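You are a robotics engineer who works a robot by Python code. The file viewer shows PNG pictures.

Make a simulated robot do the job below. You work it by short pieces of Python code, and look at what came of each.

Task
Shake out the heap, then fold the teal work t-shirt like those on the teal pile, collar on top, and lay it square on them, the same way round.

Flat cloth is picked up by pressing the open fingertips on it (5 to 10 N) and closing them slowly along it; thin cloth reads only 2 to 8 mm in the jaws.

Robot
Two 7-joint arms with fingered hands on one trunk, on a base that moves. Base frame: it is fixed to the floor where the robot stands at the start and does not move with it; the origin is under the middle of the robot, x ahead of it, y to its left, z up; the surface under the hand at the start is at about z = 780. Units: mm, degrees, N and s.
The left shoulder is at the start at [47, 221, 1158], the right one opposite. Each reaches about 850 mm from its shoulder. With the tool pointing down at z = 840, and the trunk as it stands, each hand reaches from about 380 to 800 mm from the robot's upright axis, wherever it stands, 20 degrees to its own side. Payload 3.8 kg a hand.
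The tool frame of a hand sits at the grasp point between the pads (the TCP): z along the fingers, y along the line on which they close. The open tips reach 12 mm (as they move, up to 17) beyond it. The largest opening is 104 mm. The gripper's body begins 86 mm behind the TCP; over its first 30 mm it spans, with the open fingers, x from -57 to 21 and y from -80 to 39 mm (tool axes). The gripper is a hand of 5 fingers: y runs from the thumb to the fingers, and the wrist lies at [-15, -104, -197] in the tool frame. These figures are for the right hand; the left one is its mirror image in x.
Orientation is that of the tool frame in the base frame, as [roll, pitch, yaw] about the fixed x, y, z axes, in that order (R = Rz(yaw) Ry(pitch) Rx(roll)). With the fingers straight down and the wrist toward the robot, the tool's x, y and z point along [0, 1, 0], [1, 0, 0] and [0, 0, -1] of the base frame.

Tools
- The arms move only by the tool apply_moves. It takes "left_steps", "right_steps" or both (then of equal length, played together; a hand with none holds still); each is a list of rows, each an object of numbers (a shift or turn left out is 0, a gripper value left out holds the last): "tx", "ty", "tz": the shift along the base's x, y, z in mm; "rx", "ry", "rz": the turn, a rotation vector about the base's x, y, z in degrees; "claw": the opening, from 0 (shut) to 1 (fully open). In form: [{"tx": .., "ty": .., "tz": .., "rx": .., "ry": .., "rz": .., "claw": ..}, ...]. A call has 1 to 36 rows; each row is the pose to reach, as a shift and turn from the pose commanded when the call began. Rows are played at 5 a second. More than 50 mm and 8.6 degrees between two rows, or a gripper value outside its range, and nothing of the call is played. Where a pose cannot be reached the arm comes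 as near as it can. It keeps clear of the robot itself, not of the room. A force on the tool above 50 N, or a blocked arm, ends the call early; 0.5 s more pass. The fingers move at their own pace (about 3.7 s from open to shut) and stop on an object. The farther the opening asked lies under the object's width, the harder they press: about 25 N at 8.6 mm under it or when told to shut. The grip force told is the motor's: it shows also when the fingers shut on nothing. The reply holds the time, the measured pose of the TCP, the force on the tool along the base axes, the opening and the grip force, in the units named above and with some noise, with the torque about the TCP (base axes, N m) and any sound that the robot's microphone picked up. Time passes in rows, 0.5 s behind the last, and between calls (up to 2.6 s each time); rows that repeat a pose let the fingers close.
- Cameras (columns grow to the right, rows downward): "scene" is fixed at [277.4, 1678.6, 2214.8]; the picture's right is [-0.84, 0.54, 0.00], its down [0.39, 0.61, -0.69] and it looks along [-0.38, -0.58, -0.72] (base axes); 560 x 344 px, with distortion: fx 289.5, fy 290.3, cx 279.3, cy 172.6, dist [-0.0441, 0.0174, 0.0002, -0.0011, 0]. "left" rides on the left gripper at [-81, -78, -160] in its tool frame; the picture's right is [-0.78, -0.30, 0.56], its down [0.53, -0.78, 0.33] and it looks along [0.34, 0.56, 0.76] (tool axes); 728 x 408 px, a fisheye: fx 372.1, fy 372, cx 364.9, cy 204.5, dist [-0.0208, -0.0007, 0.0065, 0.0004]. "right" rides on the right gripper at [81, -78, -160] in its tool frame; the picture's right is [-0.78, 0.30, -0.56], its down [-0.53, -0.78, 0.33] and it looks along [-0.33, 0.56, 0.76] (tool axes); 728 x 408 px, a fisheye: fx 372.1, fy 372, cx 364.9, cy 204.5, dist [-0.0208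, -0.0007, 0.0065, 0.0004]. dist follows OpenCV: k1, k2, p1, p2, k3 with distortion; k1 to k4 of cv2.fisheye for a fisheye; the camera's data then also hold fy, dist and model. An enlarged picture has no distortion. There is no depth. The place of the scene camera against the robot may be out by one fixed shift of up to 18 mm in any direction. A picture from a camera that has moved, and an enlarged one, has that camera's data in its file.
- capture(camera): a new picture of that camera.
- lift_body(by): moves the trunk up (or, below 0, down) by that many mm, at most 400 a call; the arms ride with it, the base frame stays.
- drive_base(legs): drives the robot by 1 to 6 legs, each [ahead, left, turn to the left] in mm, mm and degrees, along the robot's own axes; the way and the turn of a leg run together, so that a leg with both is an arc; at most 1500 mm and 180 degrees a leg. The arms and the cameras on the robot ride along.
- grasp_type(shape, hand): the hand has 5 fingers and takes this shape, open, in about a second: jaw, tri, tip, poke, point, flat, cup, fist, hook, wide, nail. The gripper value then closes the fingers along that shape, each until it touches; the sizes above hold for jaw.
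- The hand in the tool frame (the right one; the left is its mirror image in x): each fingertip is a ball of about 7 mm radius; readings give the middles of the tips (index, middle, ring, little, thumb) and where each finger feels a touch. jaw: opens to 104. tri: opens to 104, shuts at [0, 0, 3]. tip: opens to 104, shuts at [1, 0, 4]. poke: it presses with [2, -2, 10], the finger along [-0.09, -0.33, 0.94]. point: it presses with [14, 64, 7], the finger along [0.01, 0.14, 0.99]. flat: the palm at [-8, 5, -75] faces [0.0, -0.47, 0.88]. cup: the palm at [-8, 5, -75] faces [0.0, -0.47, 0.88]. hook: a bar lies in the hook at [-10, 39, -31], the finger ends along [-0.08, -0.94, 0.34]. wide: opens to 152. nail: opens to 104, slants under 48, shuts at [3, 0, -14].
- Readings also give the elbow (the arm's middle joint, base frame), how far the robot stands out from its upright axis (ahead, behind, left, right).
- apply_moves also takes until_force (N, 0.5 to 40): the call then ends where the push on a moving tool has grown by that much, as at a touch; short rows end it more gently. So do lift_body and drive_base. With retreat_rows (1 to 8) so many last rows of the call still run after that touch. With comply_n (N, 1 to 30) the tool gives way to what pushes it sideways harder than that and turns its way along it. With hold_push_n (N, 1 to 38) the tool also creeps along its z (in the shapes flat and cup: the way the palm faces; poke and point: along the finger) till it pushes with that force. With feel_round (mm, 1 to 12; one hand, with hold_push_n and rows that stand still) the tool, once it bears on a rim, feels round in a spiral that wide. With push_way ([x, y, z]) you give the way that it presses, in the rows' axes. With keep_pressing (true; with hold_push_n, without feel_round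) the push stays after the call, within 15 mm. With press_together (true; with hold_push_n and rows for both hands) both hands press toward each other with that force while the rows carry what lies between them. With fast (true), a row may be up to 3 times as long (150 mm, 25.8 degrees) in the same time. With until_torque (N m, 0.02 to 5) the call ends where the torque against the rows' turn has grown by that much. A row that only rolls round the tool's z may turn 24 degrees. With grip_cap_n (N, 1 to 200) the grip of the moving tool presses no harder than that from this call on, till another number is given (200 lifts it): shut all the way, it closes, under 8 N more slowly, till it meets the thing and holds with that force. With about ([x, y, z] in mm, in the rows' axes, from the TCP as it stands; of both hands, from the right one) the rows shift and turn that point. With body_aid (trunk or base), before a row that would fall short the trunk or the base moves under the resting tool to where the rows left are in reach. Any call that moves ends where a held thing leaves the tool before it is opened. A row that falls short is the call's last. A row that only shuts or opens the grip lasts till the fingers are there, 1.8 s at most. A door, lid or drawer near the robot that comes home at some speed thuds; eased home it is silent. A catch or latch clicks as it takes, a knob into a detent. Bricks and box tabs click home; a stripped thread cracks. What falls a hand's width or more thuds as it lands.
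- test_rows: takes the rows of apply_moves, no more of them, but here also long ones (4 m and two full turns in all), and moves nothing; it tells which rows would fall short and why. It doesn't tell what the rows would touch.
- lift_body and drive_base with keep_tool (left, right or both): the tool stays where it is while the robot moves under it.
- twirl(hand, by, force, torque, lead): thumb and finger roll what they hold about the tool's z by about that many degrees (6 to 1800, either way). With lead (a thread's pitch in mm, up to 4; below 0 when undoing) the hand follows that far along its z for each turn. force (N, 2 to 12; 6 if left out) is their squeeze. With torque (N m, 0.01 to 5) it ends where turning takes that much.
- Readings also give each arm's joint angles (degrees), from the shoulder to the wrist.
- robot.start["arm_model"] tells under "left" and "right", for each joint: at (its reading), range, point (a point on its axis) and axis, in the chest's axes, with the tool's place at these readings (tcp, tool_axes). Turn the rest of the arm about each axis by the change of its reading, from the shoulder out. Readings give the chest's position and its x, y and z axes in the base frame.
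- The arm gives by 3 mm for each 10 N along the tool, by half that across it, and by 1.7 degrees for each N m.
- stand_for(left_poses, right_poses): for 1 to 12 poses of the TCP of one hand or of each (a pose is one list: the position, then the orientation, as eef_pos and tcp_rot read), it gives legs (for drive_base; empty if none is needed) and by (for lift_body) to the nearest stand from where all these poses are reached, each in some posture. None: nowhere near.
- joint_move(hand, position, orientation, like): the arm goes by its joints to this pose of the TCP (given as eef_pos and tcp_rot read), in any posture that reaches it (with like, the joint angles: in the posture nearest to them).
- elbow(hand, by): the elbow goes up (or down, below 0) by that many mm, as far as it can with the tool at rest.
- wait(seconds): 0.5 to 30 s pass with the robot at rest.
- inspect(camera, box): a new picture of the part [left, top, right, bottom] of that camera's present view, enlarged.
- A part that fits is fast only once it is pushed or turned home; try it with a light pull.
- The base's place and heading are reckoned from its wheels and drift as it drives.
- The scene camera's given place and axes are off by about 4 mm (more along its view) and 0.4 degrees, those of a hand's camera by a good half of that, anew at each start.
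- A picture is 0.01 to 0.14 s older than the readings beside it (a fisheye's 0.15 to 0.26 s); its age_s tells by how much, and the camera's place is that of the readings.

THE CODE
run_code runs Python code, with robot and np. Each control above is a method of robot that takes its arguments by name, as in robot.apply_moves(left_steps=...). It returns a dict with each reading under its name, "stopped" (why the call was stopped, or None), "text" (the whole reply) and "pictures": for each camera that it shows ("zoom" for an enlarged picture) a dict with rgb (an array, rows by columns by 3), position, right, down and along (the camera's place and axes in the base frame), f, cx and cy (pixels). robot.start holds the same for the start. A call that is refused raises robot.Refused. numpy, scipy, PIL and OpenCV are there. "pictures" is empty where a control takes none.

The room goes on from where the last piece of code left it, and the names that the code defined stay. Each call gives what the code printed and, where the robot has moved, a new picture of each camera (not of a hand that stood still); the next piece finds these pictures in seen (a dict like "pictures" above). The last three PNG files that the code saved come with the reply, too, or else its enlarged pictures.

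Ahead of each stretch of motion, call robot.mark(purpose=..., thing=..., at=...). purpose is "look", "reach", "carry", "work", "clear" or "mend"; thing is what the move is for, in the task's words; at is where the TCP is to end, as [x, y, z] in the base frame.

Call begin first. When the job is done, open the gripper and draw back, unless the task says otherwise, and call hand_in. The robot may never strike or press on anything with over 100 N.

Request:
begin()

```text
The code runs in /workdir/runs/start0.
time_s: 0.0
left_eef_pos: [494.5, 336.0, 1062.2]
left_tcp_rot: [179.8, 0.2, 89.9]
left_wrist_force: [0.0, 0.0, 0.0]
left_ft_torque: [0.0, 0.0, 0.0]
left_width: 103.7
left_grip_force: 0.1
left_shape: jaw
left_fingertips: [[-7.4, 57.8, 3.0], [11.0, 59.2, 4.1], [27.0, 60.2, -0.1], [43.2, 57.1, -19.6], [0.1, -58.8, 1.9]]
left_joint angles: [44.4, 60.6, -7.5, 116.0, 60.4, -96.2, 26.3]
left_elbow: [159.1, 474.0, 1057.9]
right_eef_pos: [586.5, -91.3, 1038.5]
right_tcp_rot: [-179.9, -0.3, 90.3]
right_wrist_force: [0.0, 0.0, 0.0]
right_ft_torque: [0.0, 0.0, 0.0]
right_width: 103.7
right_grip_force: 0.0
right_shape: jaw
right_fingertips: [[5.5, 58.0, 3.6], [-10.8, 58.6, 4.2], [-28.0, 59.2, -0.1], [-43.9, 57.3, -19.7], [-0.3, -58.7, 1.9]]
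right_joint angles: [74.5, 26.2, -47.6, 96.9, 39.7, -98.3, 46.0]
right_elbow: [304.9, -330.1, 1070.0]
trunk travel left (down, up): [-235.0, 221.0]
robot x, y, heading: [-1.0, 2.6, -0.1]
stands out: [660.0, 320.0, 550.0, 410.0]
chest position: [7.8, 0.1, 1162.6]
chest axes: [[0.9916, 0.0, -0.1295], [0.0, 1.0, -0.0001], [0.1295, 0.0001, 0.9916]]
at 0 s; pictures: scene, right, left
```

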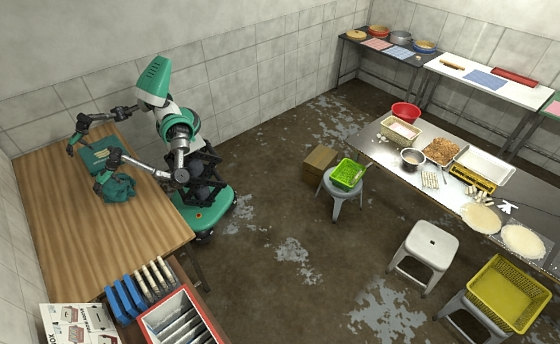

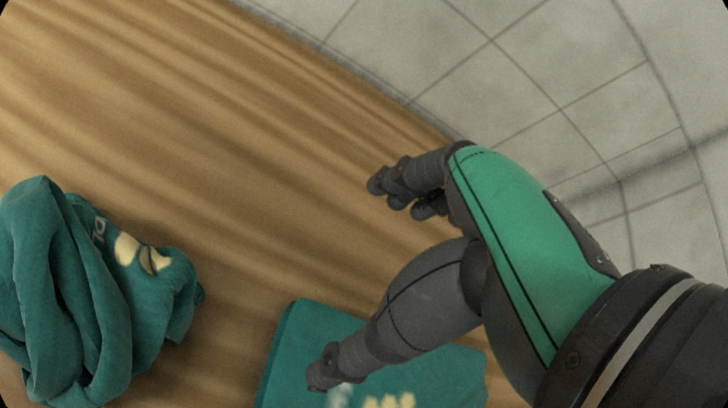

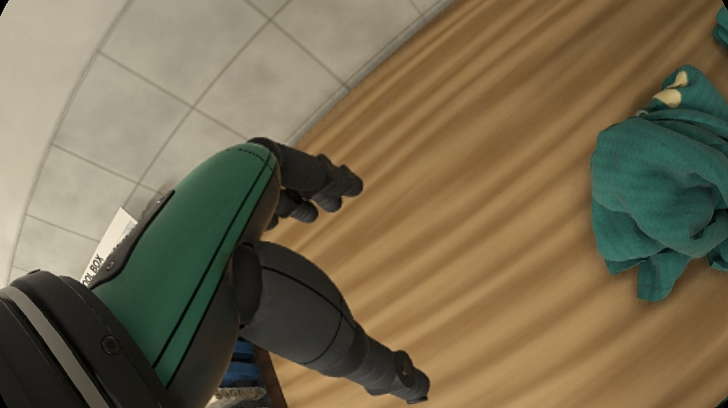

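```python
import cv2, os
from PIL import Image
print(robot.start.keys())
for k,p in robot.start['pictures'].items():
    print(k,{a:(b if a!='rgb' else b.shape) for a,b in p.items()})
z1=robot.inspect(camera='scene',box=[60,120,160,220])
z2=robot.inspect(camera='scene',box=[0,100,240,344])
print(z1['text'])
print({a:(b if a!='rgb' else b.shape) for a,b in z1['pictures']['zoom'].items()})
print(robot.start['arm_model'])
```

```text
dict_keys(['stopped', 'text', 'time_s', 'left_eef_pos', 'left_tcp_rot', 'left_wrist_force', 'left_ft_torque', 'left_width', 'left_grip_force', 'left_shape', 'left_fingertips', 'left_joint angles', 'left_elbow', 'right_eef_pos', 'right_tcp_rot', 'right_wrist_force', 'right_ft_torque', 'right_width', 'right_grip_force', 'right_shape', 'right_fingertips', 'right_joint angles', 'right_elbow', 'trunk travel left (down, up)', 'robot x, y, heading', 'stands out', 'chest position', 'chest axes', 'pictures', 'arm_model'])
scene {'position': array([ 277.4, 1678.6, 2214.8]), 'right': array([-0.84  ,  0.5426,  0.    ]), 'down': array([ 0.3912,  0.6055, -0.693 ]), 'along': array([-0.376 , -0.5821, -0.7209]), 'f': 289.5, 'cx': 279.3, 'cy': 172.6, 'fy': 290.3, 'dist': array([-0.0441,  0.0174,  0.0002, -0.0011,  0.    ]), 'model': 'radial', 'age_s': 0.016, 'rgb': (344, 560, 3)}
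right {'position': array([ 508.1,  -11.8, 1198.4]), 'right': array([ 0.3001, -0.7779,  0.5521]), 'down': array([-0.7753, -0.5361, -0.3341]), 'along': array([ 0.5558, -0.3278, -0.764 ]), 'f': 372.1, 'cx': 364.9, 'cy': 204.5, 'fy': 372.0, 'dist': array([-0.0208, -0.0007,  0.0065,  0.0004]), 'model': 'fisheye', 'age_s': 0.207, 'rgb': (408, 728, 3)}
left {'position': array([ 416.1,  256.7, 1220.7]), 'right': array([-0.2956, -0.7771, -0.5556]), 'down': array([-0.775 ,  0.5351, -0.3362]), 'along': array([ 0.5586,  0.3313, -0.7604]), 'f': 372.1, 'cx': 364.9, 'cy': 204.5, 'fy': 372.0, 'dist': array([-0.0208, -0.0007,  0.0065,  0.0004]), 'model': 'fisheye', 'age_s': 0.212, 'rgb': (408, 728, 3)}
3.38 times; it has an f, cx and cy of its own
{'position': array([ 277.4, 1678.6, 2214.8]), 'right': array([-0.84  ,  0.5426,  0.    ]), 'down': array([ 0.3912,  0.6055, -0.693 ]), 'along': array([-0.376 , -0.5821, -0.7209]), 'f': 978.0, 'cx': 859.9, 'cy': 180.8, 'age_s': 0.016, 'rgb': (344, 560, 3)}
{'left': {'at': [44.41, 60.58, -7.55, 115.99, 60.4, -96.2, 26.31], 'range': [[-66.0, 170.0], [-23.0, 147.0], [-147.0, 147.0], [2.0, 144.0], [-164.0, 164.0], [-115.0, 115.0], [-172.0, 172.0]], 'point': [[39.7, 152.0, 0.2], [39.7, 221.0, 0.2], [69.8, 297.3, -30.5], [163.4, 473.5, -84.1], [241.3, 449.7, -11.6], [365.6, 351.6, 145.4], [404.3, 351.4, 106.3]], 'axis': [[0.0, -1.0, -0.0001], [0.7142, 0.0, 0.7], [-0.3438, -0.8711, 0.3507], [0.5107, -0.4869, -0.7087], [-0.5577, 0.4397, -0.704], [-0.3168, -0.8967, -0.3092], [-0.7025, 0.0028, 0.7117]], 'slides': [False, False, False, False, False, False, False], 'tcp': [495.3, 335.9, -36.2], 'tool_axes': [[0.0015, 1.0, -0.0024], [0.9911, -0.0012, 0.1328], [0.1328, -0.0026, -0.9911]]}, 'right': {'at': [74.48, 26.2, -47.63, 96.92, 39.72, -98.3, 46.01], 'range':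 [[-66.0, 170.0], [-23.0, 147.0], [-147.0, 147.0], [2.0, 144.0], [-164.0, 164.0], [-115.0, 115.0], [-172.0, 172.0]], 'point': [[39.7, -152.2, 0.2], [39.7, -221.2, 0.2], [115.4, -259.9, -20.8], [306.8, -330.5, -53.2], [374.5, -266.4, 3.4], [460.8, -107.8, 134.3], [499.2, -107.4, 95.0]], 'axis': [[0.0, -1.0, -0.0001], [-0.2673, 0.0001, -0.9636], [0.8646, -0.4414, -0.2399], [-0.0892, -0.6048, 0.7914], [0.3867, 0.7112, 0.5871], [0.5179, -0.6942, 0.4998], [0.6992, 0.007, -0.7149]], 'slides': [False, False, False, False, False, False, False], 'tcp': [589.5, -91.3, -47.8], 'tool_axes': [[-0.0051, 1.0, 0.0047], [0.9917, 0.0045, 0.1282], [0.1282, 0.0053, -0.9917]]}}
at 0 s; pictures: 002_zoom.png, 003_zoom.png
```

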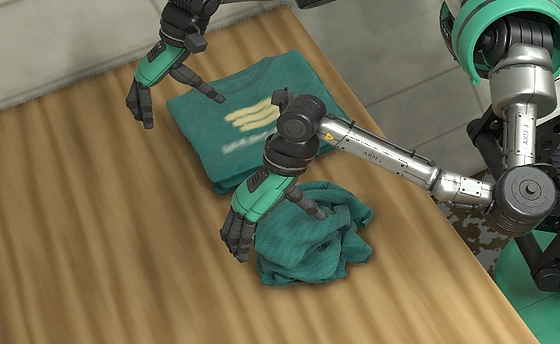

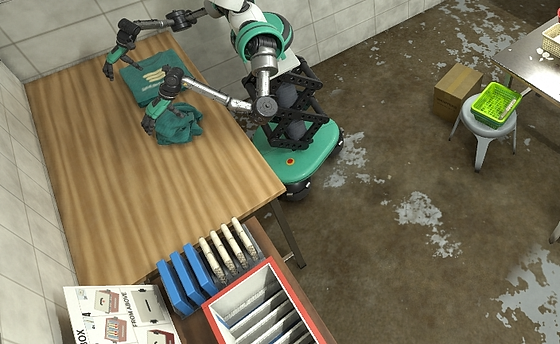

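```python
from scipy.spatial.transform import Rotation as Rot
def proj(p,P):
    P=np.asarray(P,float); sh=P.shape[:-1]; d=P.reshape(-1,3)-p['position']
    x=d@p['right']; y=d@p['down']; z=d@p['along']
    m=p.get('model',None); f=p['f']; fy=p.get('fy',f)
    if m=='fisheye':
        r=np.hypot(x,y); th=np.arctan2(r,z); k=p['dist']
        td=th*(1+k[0]*th**2+k[1]*th**4+k[2]*th**6+k[3]*th**8)
        u=td*x/np.maximum(r,1e-9); v=td*y/np.maximum(r,1e-9)
        u[th>1.45]=1e3
    else:
        z=np.where(z<1,np.nan,z); u=x/z; v=y/z
        if m=='radial':
            k1,k2,p1,p2,k3=p['dist']; r2=u*u+v*v; c=1+k1*r2+k2*r2**2+k3*r2**3
            u,v=u*c+2*p1*u*v+p2*(r2+2*u*u), v*c+p1*(r2+2*v*v)+2*p2*u*v
    return np.stack([u*f+p['cx'],v*fy+p['cy']],-1).reshape(*sh,2)
def ray(p,uv):
    m=p.get('model',None); f=p['f']; fy=p.get('fy',f)
    u=(uv[0]-p['cx'])/f; v=(uv[1]-p['cy'])/fy
    if m=='fisheye':
        td=np.hypot(u,v); th=td; k=p['dist']
        for i in range(20): th=td/(1+k[0]*th**2+k[1]*th**4+k[2]*th**6+k[3]*th**8)
        s=np.sin(th)/max(td,1e-9); d=np.array([u*s,v*s,np.cos(th)])
    elif m=='radial':
        K=np.array([[f,0,p['cx']],[0,fy,p['cy']],[0,0,1]])
        q=cv2.undistortPoints(np.array([[uv]],float),K,p['dist'])[0,0]; d=np.array([q[0],q[1],1])
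    else: d=np.array([u,v,1])
    w=d[0]*p['right']+d[1]*p['down']+d[2]*p['along']
    return w/np.linalg.norm(w)
def hit(p,uv,z=780):
    w=ray(p,uv); return p['position']+w*(z-p['position'][2])/w[2]
def tri(*obs):
    A=np.zeros((3,3)); b=np.zeros(3)
    for p,uv in obs:
        w=ray(p,uv); M=np.eye(3)-np.outer(w,w); A+=M; b+=M@p['position']
    X=np.linalg.solve(A,b)
    return X,[float(np.linalg.norm(np.cross(X-p['position'],ray(p,uv)))) for p,uv in obs]
def top(p,xr=(200,1100),yr=(-600,1000),z=780,s=0.7,grid=100,name=None):
    # up = +x, left = +y
    W=int((yr[1]-yr[0])*s); H=int((xr[1]-xr[0])*s)
    ys=yr[1]-(np.arange(W)+.5)/s; xs=xr[1]-(np.arange(H)+.5)/s
    X,Y=np.meshgrid(xs,ys,indexing='ij')
    uv=np.nan_to_num(proj(p,np.stack([X,Y,np.full_like(X,z)],-1)),nan=-10).astype(np.float32)
    im=cv2.remap(np.ascontiguousarray(p['rgb']),uv[...,0],uv[...,1],cv2.INTER_CUBIC)
    if grid:
        o=im.copy()
        for x in range(int(np.ceil(xr[0]/grid)*grid),int(xr[1])+1,grid):
            r=int((xr[1]-x)*s); cv2.line(o,(0,r),(W,r),(255,255,255),1)
        for y in range(int(np.ceil(yr[0]/grid)*grid),int(yr[1])+1,grid):
            c=int((yr[1]-y)*s); cv2.line(o,(c,0),(c,H),(255,255,255),1)
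        im=cv2.addWeighted(im,.75,o,.25,0)
        for x in range(int(np.ceil(xr[0]/grid)*grid),int(xr[1])+1,grid):
            r=int((xr[1]-x)*s); cv2.putText(im,str(x),(2,r-2),0,.4,(255,255,0),1)
        for y in range(int(np.ceil(yr[0]/grid)*grid),int(yr[1])+1,grid):
            c=int((yr[1]-y)*s); cv2.putText(im,str(y),(c+2,12),0,.4,(255,255,0),1)
    if name: Image.fromarray(im).save(name)
    return im
S0=robot.start['pictures']
top(z2['pictures']['zoom'],name='a.png')
za=robot.inspect(camera='scene',box=[70,125,145,185])['pictures']['zoom']
top(za,xr=(250,750),yr=(-450,100),z=800,s=1.8,grid=50,name='b.png')
top(S0['right'],xr=(250,850),yr=(-450,350),z=800,s=1.3,grid=50,name='c.png')
```

```text
at 0 s; pictures: a.png, b.png, c.png
```

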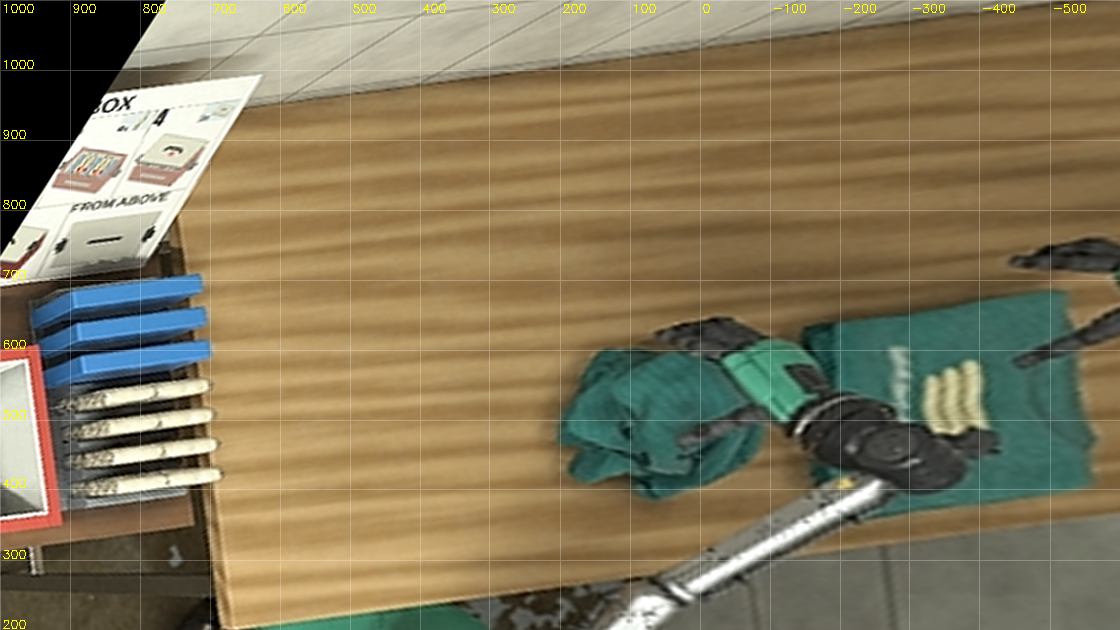

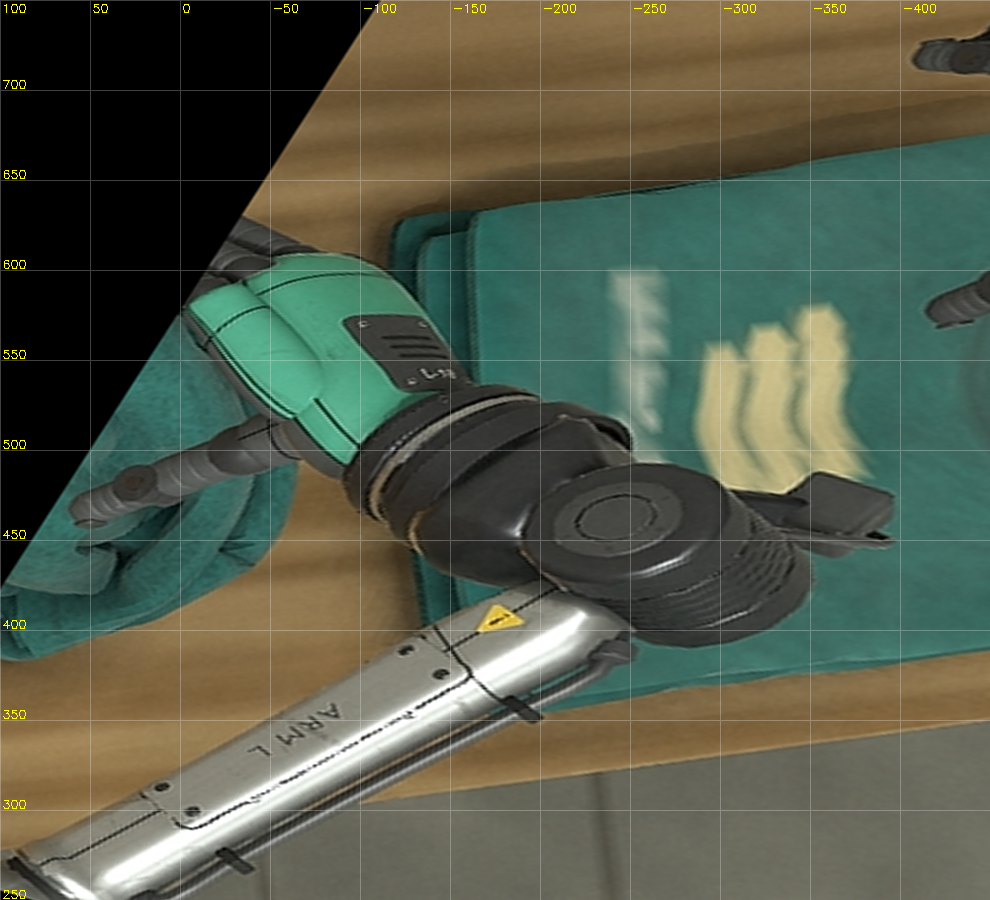

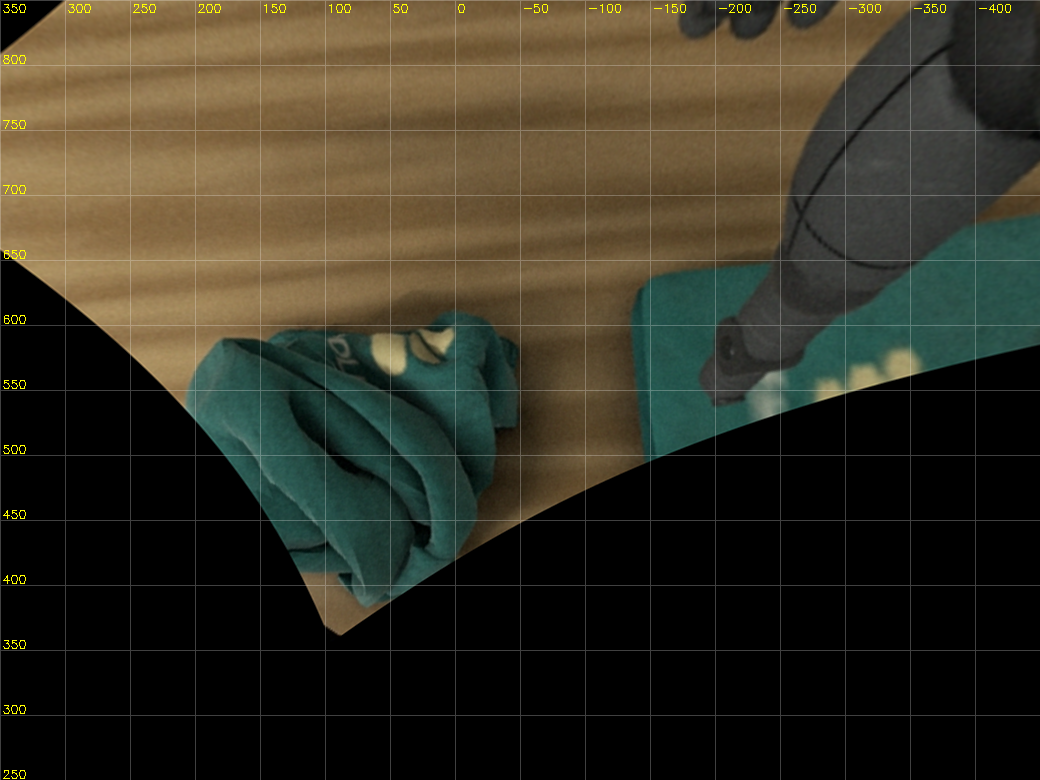

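```python
za=robot.inspect(camera='scene',box=[72,128,140,172])['pictures']['zoom']
zb=robot.inspect(camera='scene',box=[86,165,146,207])['pictures']['zoom']
zc=robot.inspect(camera='left',box=[560,40,728,320])['pictures']['zoom']
def up(im,k): return Image.fromarray(im).resize((int(im.shape[1]*k),int(im.shape[0]*k)),Image.LANCZOS)
up(za['rgb'],2).save('a.png'); up(zb['rgb'],2).save('b.png'); up(zc['rgb'],1.8).save('c.png')
```

```text
at 0 s; pictures: a.png, b.png, c.png
```

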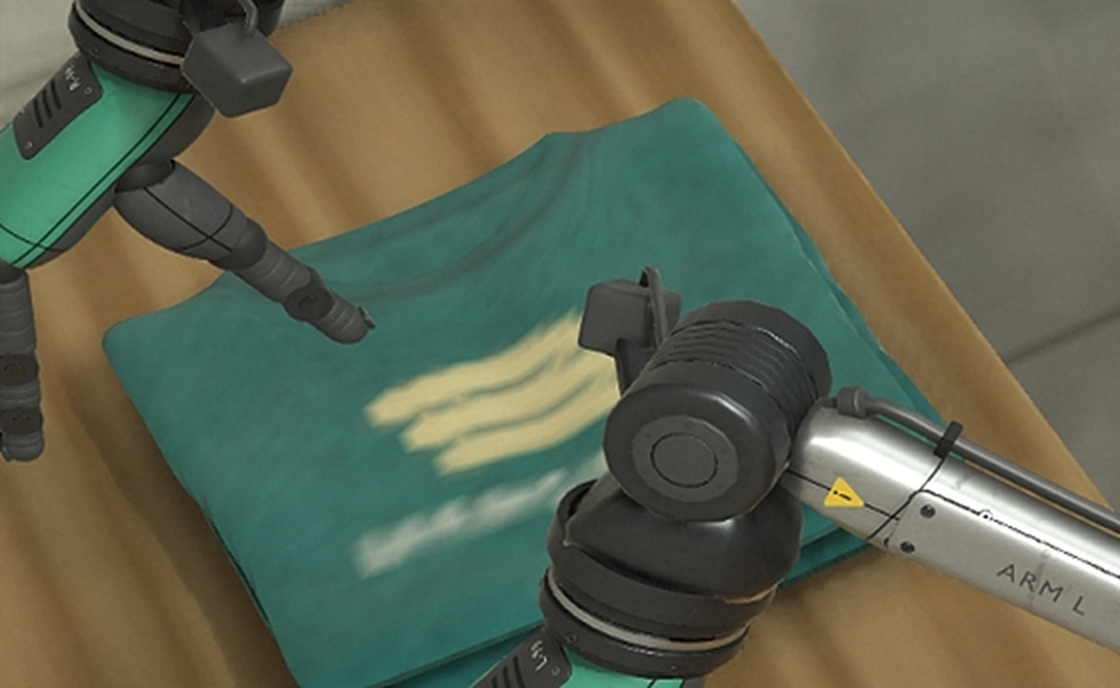

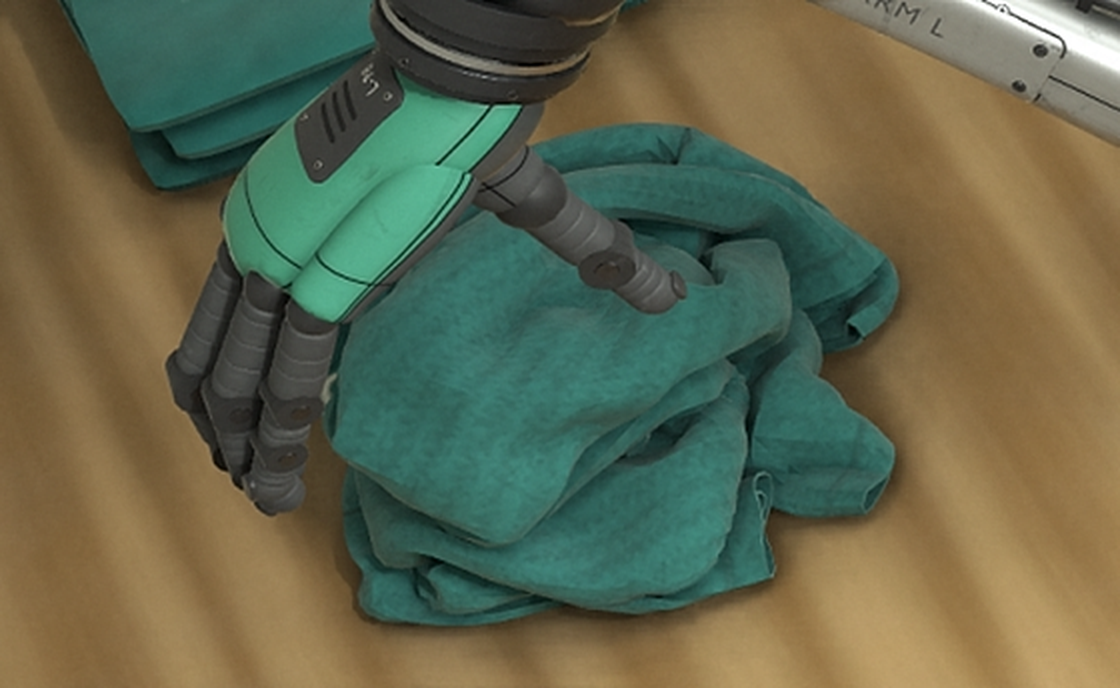

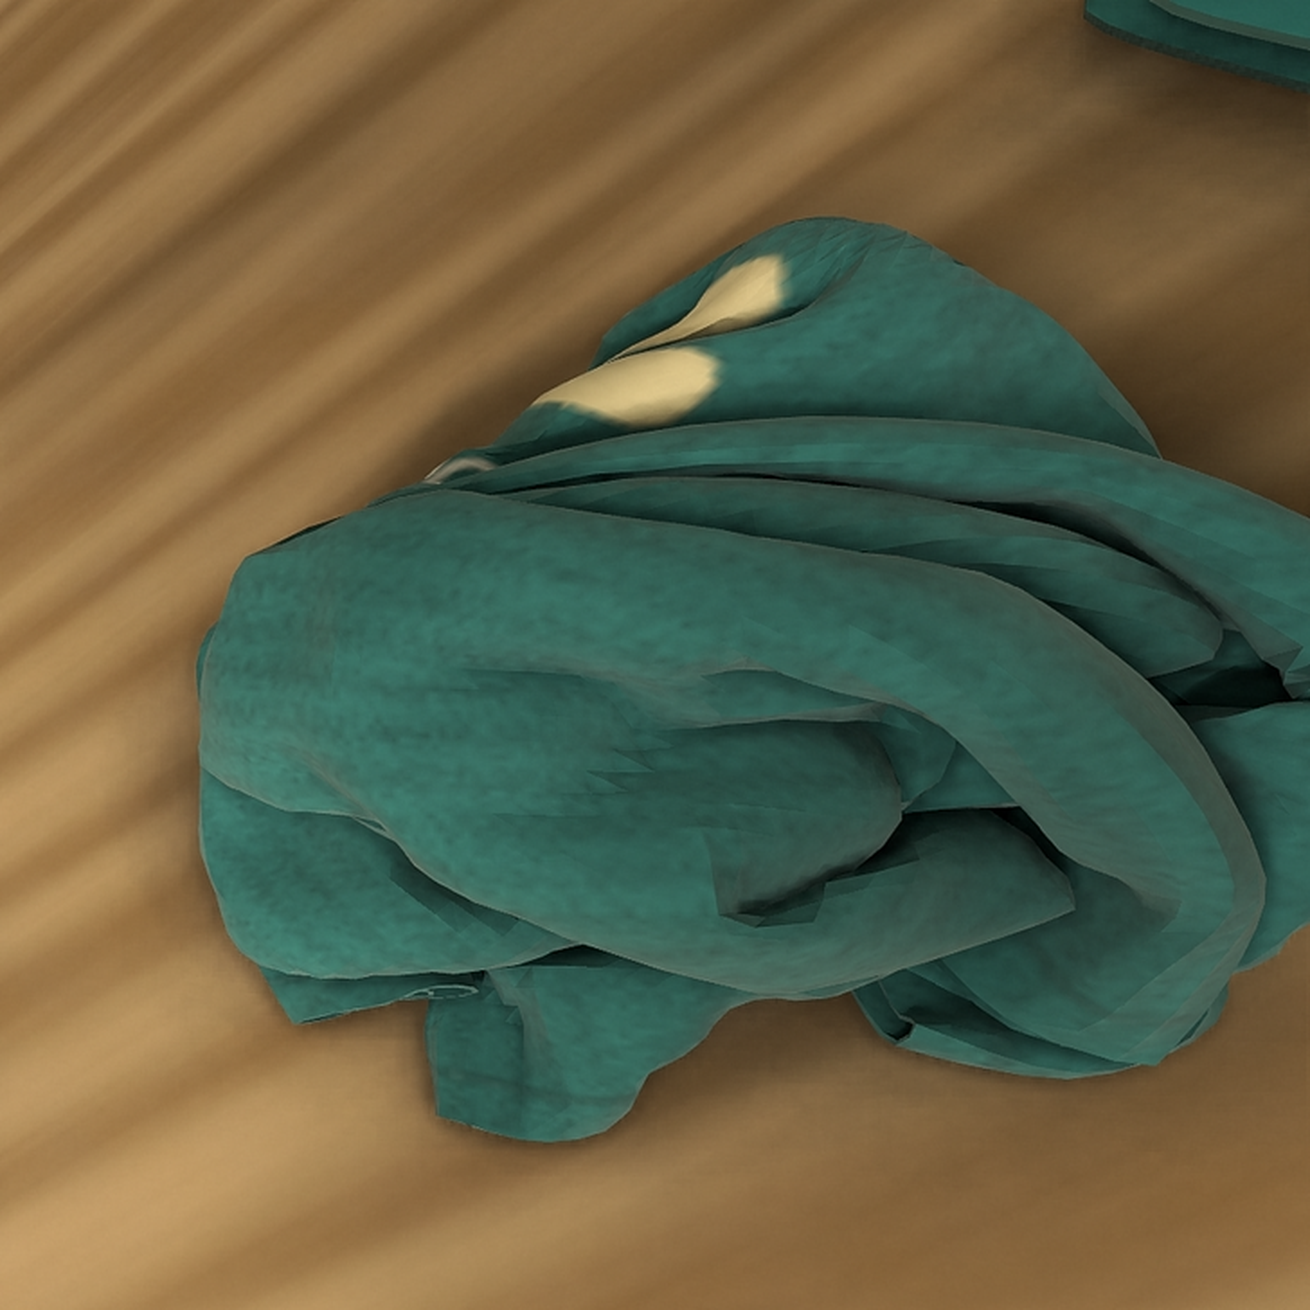

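```python
zd=robot.inspect(camera='right',box=[0,160,230,408])['pictures']['zoom']
ze=robot.inspect(camera='right',box=[240,280,500,408])['pictures']['zoom']
up(zd['rgb'],2).save('a.png'); up(ze['rgb'],1.6).save('b.png')
top(za,xr=(300,750),yr=(-620,-80),z=820,s=2,grid=50,name='c.png');
```

```text
at 0 s; pictures: a.png, b.png, c.png
```

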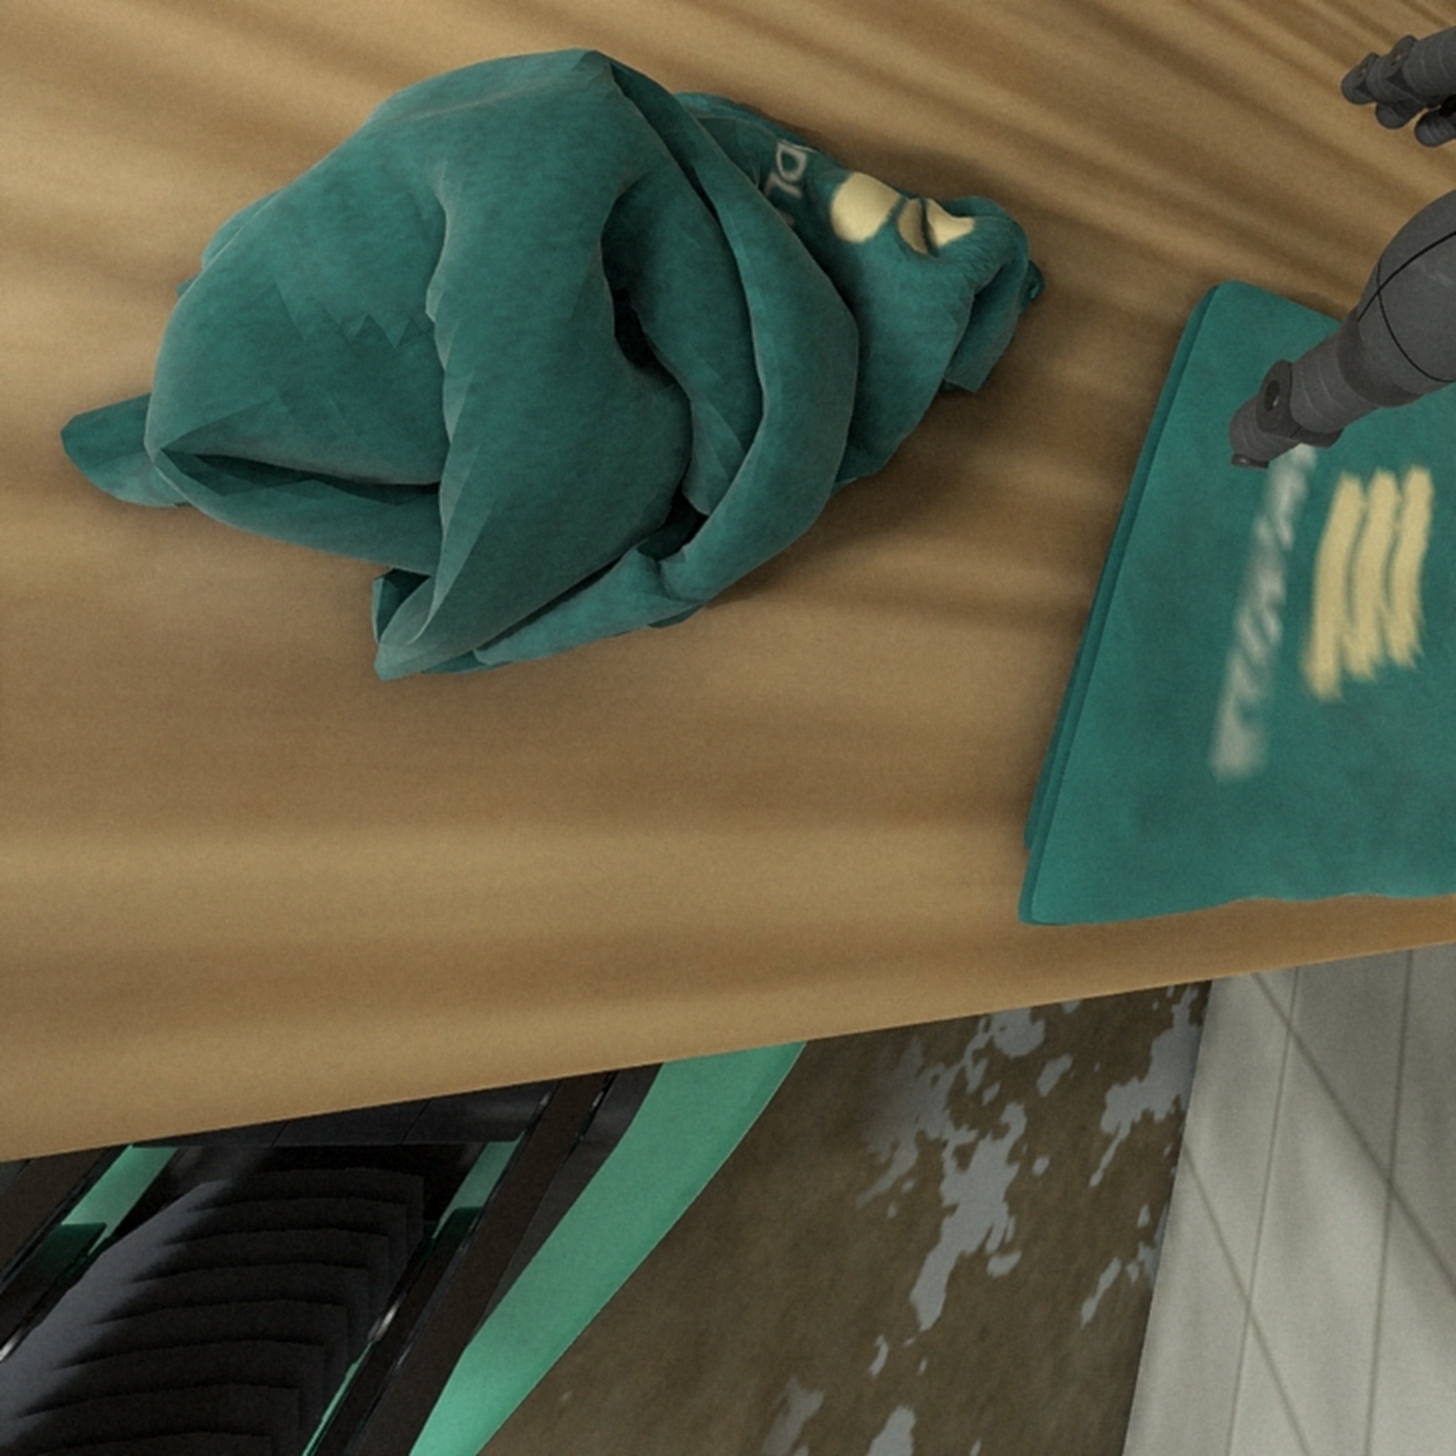

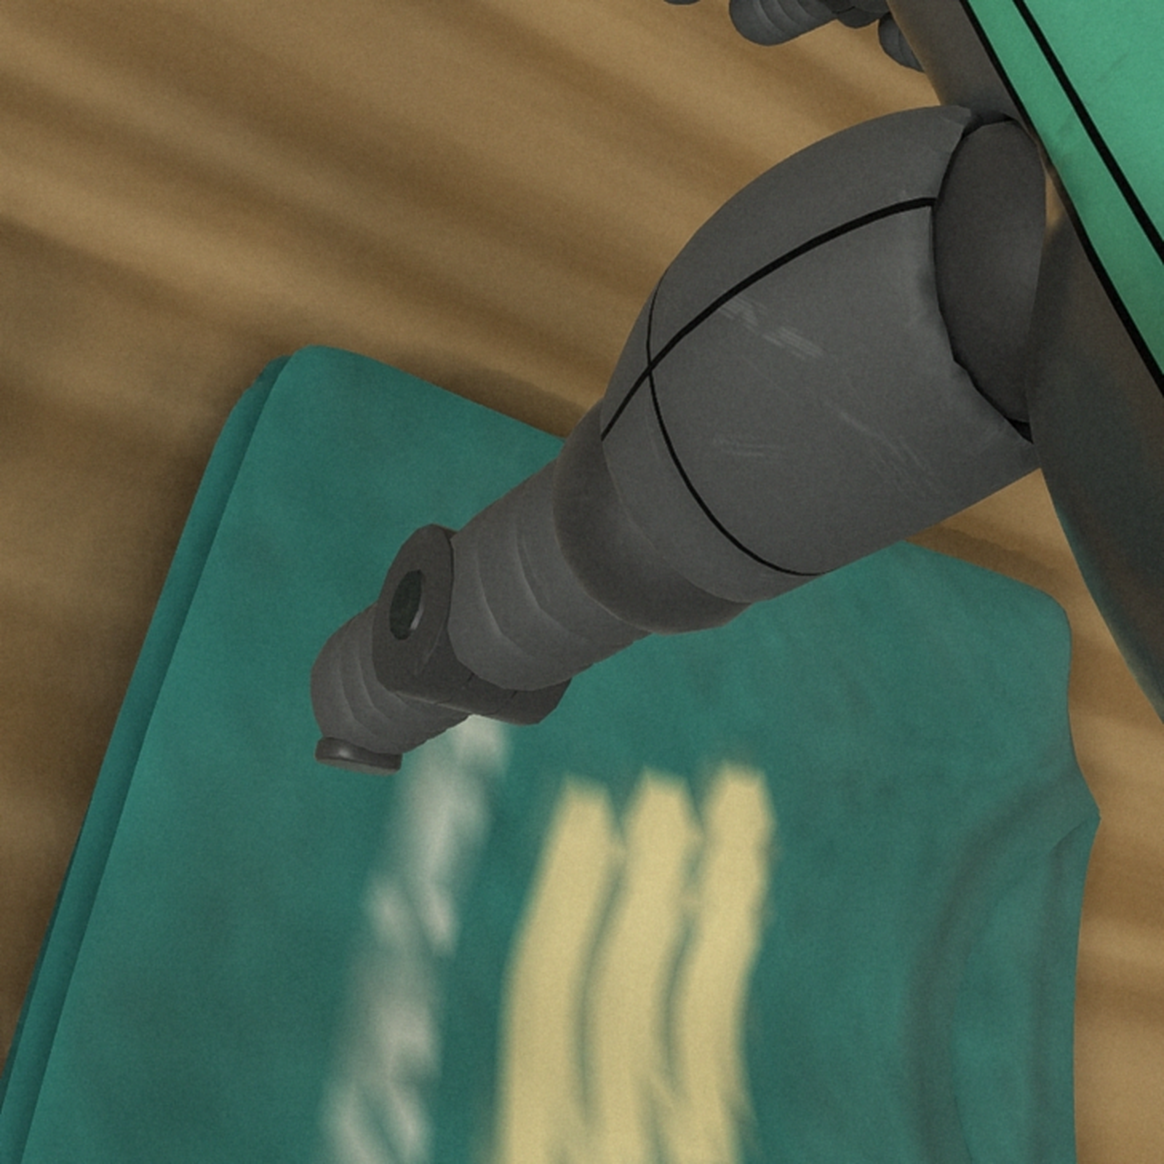

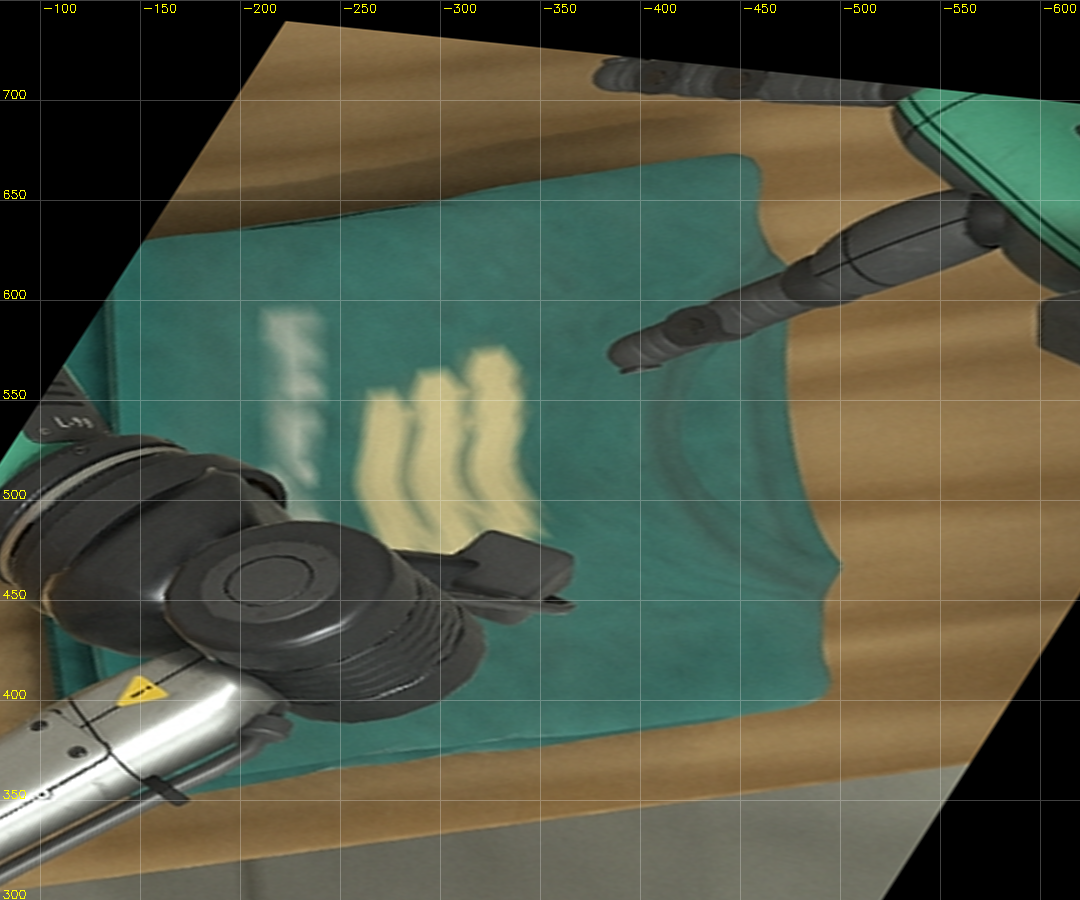

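```python
import time
def zoom(cam,box): return robot.inspect(camera=cam,box=[int(round(b)) for b in box])['pictures']['zoom']
print(zd['rgb'].shape,zd['f'],zd['cx'],zd['cy'],zd['along'])
z3=zoom('right',[130,230,220,350])
z4=zoom('left',[590,230,728,320])
z5=zoom('scene',[98,176,140,204])
print(z3['rgb'].shape,z4['rgb'].shape,z5['rgb'].shape,z5['f'])
up(z3['rgb'],1.4).save('a.png'); up(z4['rgb'],1.5).save('b.png'); up(z5['rgb'],2).save('c.png')
```

```text
(728, 728, 3) 311.9 668.8 59.0 [ 0.5558 -0.3278 -0.764 ]
(728, 728, 3) (728, 728, 3) (344, 560, 3) 3508.9
at 0 s; pictures: a.png, b.png, c.png
```

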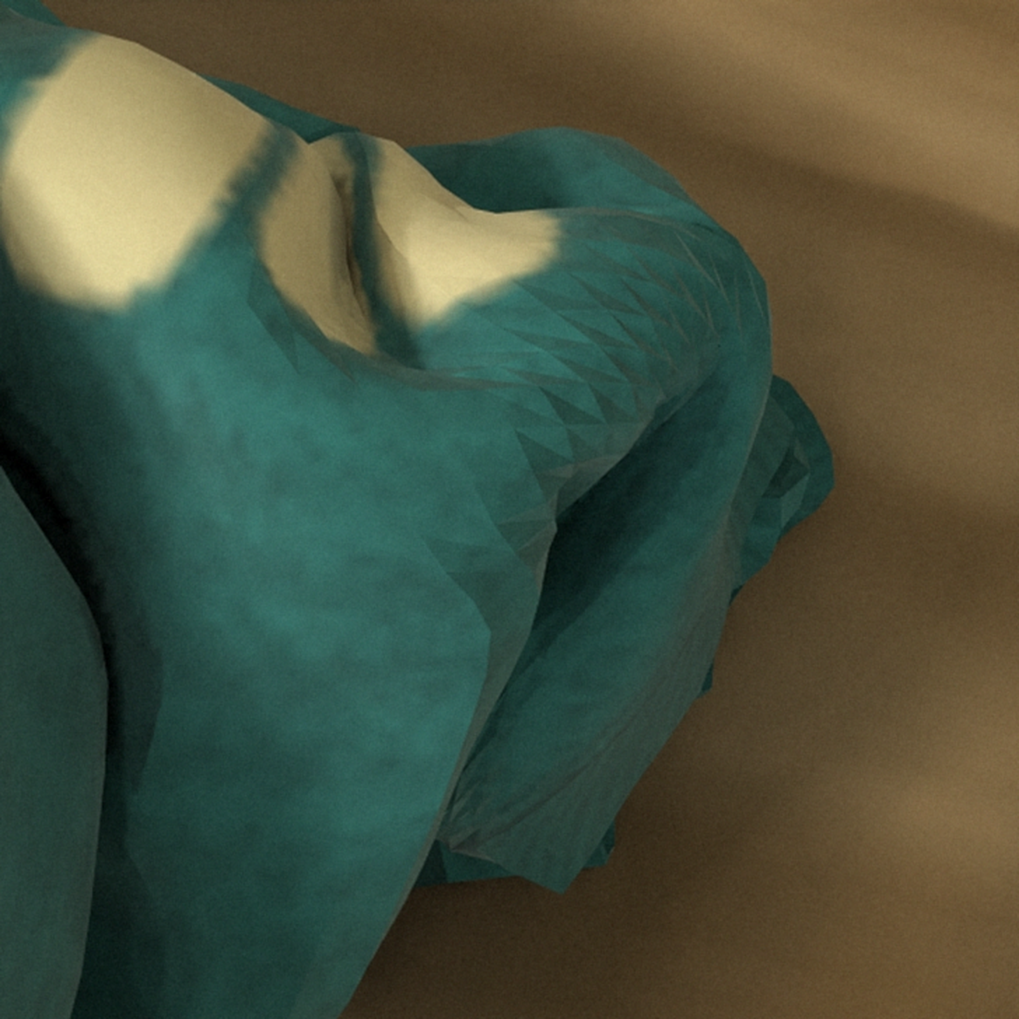

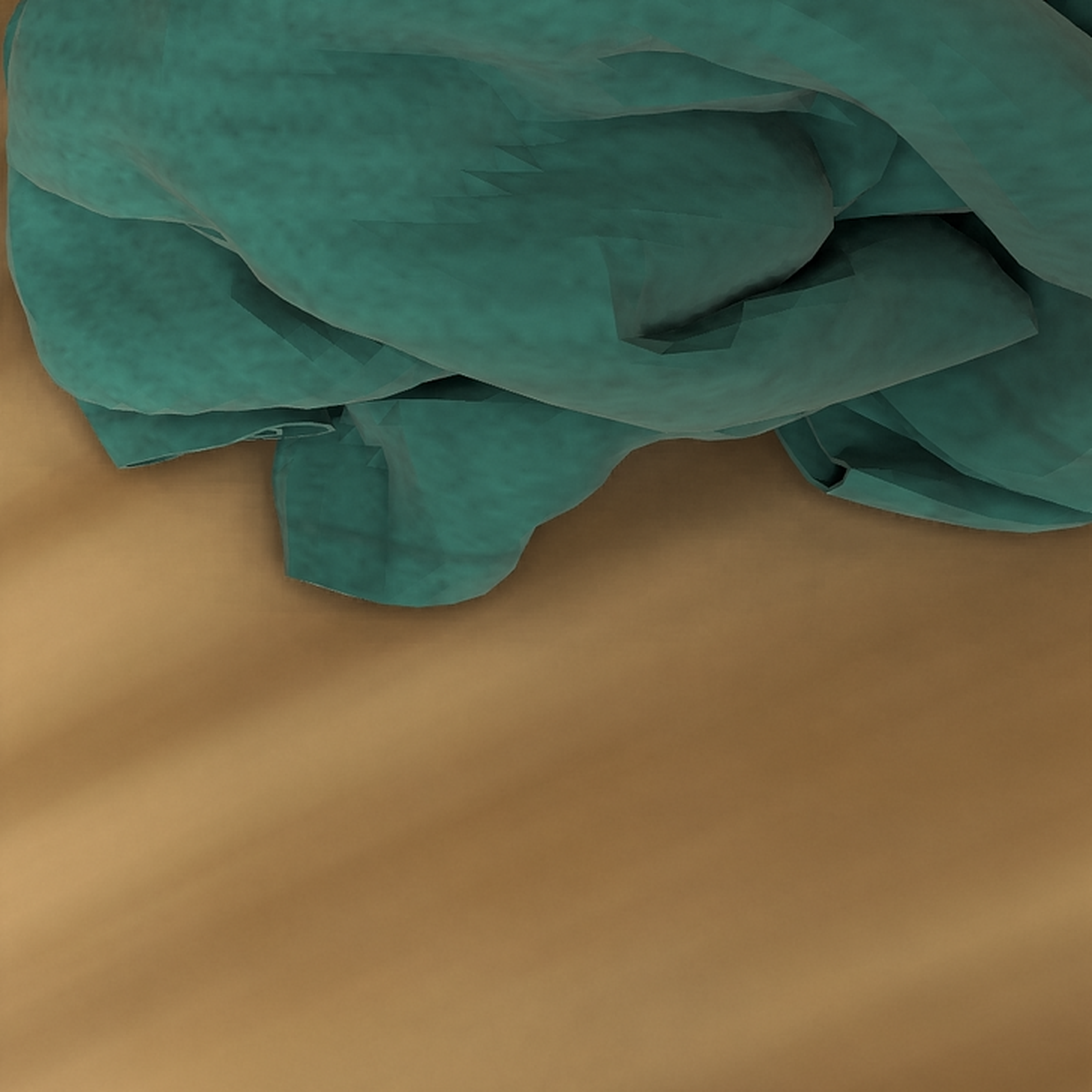

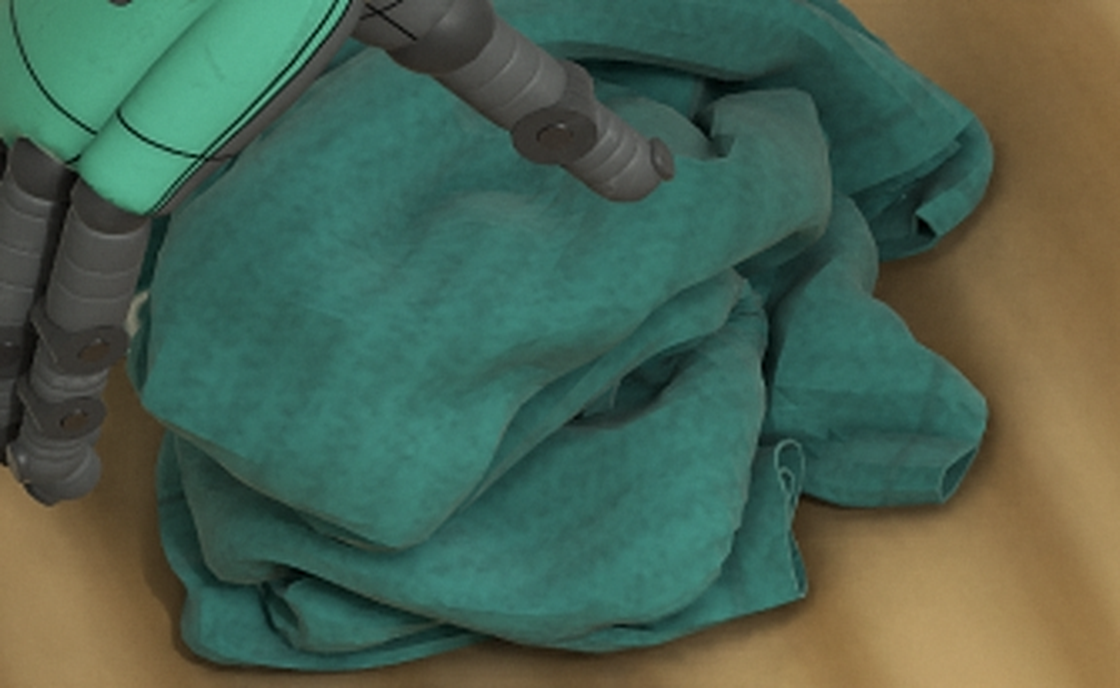

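```python
np.set_printoptions(precision=1,suppress=True,linewidth=150)
# corner (a)
print('a tip',tri((z4,(288/1.5,576/1.5)),(z5,(945/2,502/2))))
print('a tip L/R',tri((z4,(288/1.5,576/1.5)),(zd,(62/2,432/2))))
print('b',tri((z4,(122/1.5,467/1.5)),(z5,(805/2,596/2))))
print('c',tri((z4,(830/1.5,492/1.5)),(z5,(935/2,243/2))))
for z in (785,800,815):
    print(z,'neck',hit(z3,(562/1.4,890/1.4),z),hit(z3,(450/1.4,845/1.4),z),hit(z3,(830/1.4,470/1.4),z))
print('heap top',tri((zd,(585/2,50/2)),(zc,(245/1.8,558/1.8))))
# pile
print('neck far',tri((ze,(1098/1.6,818/1.6)),(za,(222/2,278/2))))
print('far right corner',tri((ze,(1066/1.6,612/1.6)),(za,(105/2,333/2))))
print('far left corner',tri((ze,(303/1.6,347/1.6)),(zb,(133/2,130/2))))
print('logo',tri((ze,(738/1.6,765/1.6)),(za,(366/2,412/2))))
# table edge
for uv in [(0,1160),(800,1040),(1456,940)]: print(hit(zd,(uv[0]/2,uv[1]/2),780))
Z2=z2['pictures']['zoom']
for uv in [(23,85),(170,28),(286,188),(80,287)]: print(hit(Z2,uv,780))
top(zd,xr=(250,750),yr=(-400,300),z=815,s=1.6,grid=50,name='a.png');
top(ze,xr=(400,750),yr=(-550,-100),z=815,s=2,grid=50,name='b.png');
```

```text
a tip (array([426.4, 182.6, 768.9]), [0.6489219977244811, 0.6489219977243933])
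a tip L/R (array([422.5, 185.2, 791.5]), [3.005651355823843, 3.0056513558239537])
b (array([465.7, 197.5, 771.1]), [0.2826954265434442, 0.28269542654329544])
c (array([404.5,  82.8, 765.3]), [2.5947238669130357, 2.5947238669130472])
785 neck [522. -49. 785.] [522.  -33.3 785. ] [585.5 -50.4 785. ]
800 neck [521.5 -47.7 800. ] [521.5 -32.5 800. ] [582.6 -49.  800. ]
815 neck [521.  -46.3 815. ] [521.  -31.8 815. ] [579.8 -47.6 815. ]
heap top (array([572.9, 140.8, 882.2]), [1.7414284546070604, 1.7414284546074175])
neck far (array([ 636.9, -588.2,  741.2]), [1.0696885849817372, 1.069688584981723])
far right corner (array([ 673.6, -460.5,  818.3]), [2.773222375464422, 2.7732223754643868])
far left corner (array([ 627.5, -143. ,  817.2]), [0.6323960070882545, 0.6323960070882423])
logo (array([ 576. , -319.7,  825.7]), [0.807010430628225, 0.8070104306277587])
[277.2  62.5 780. ]
[ 303.3 -120.3  780. ]
[ 352.5 -461.6  780. ]
[1118.7 -654.8  780. ]
[ 372.8 -770.3  780. ]
[198.1 674.1 780. ]
[942.7 661.  780. ]
at 0 s; pictures: a.png, b.png
```

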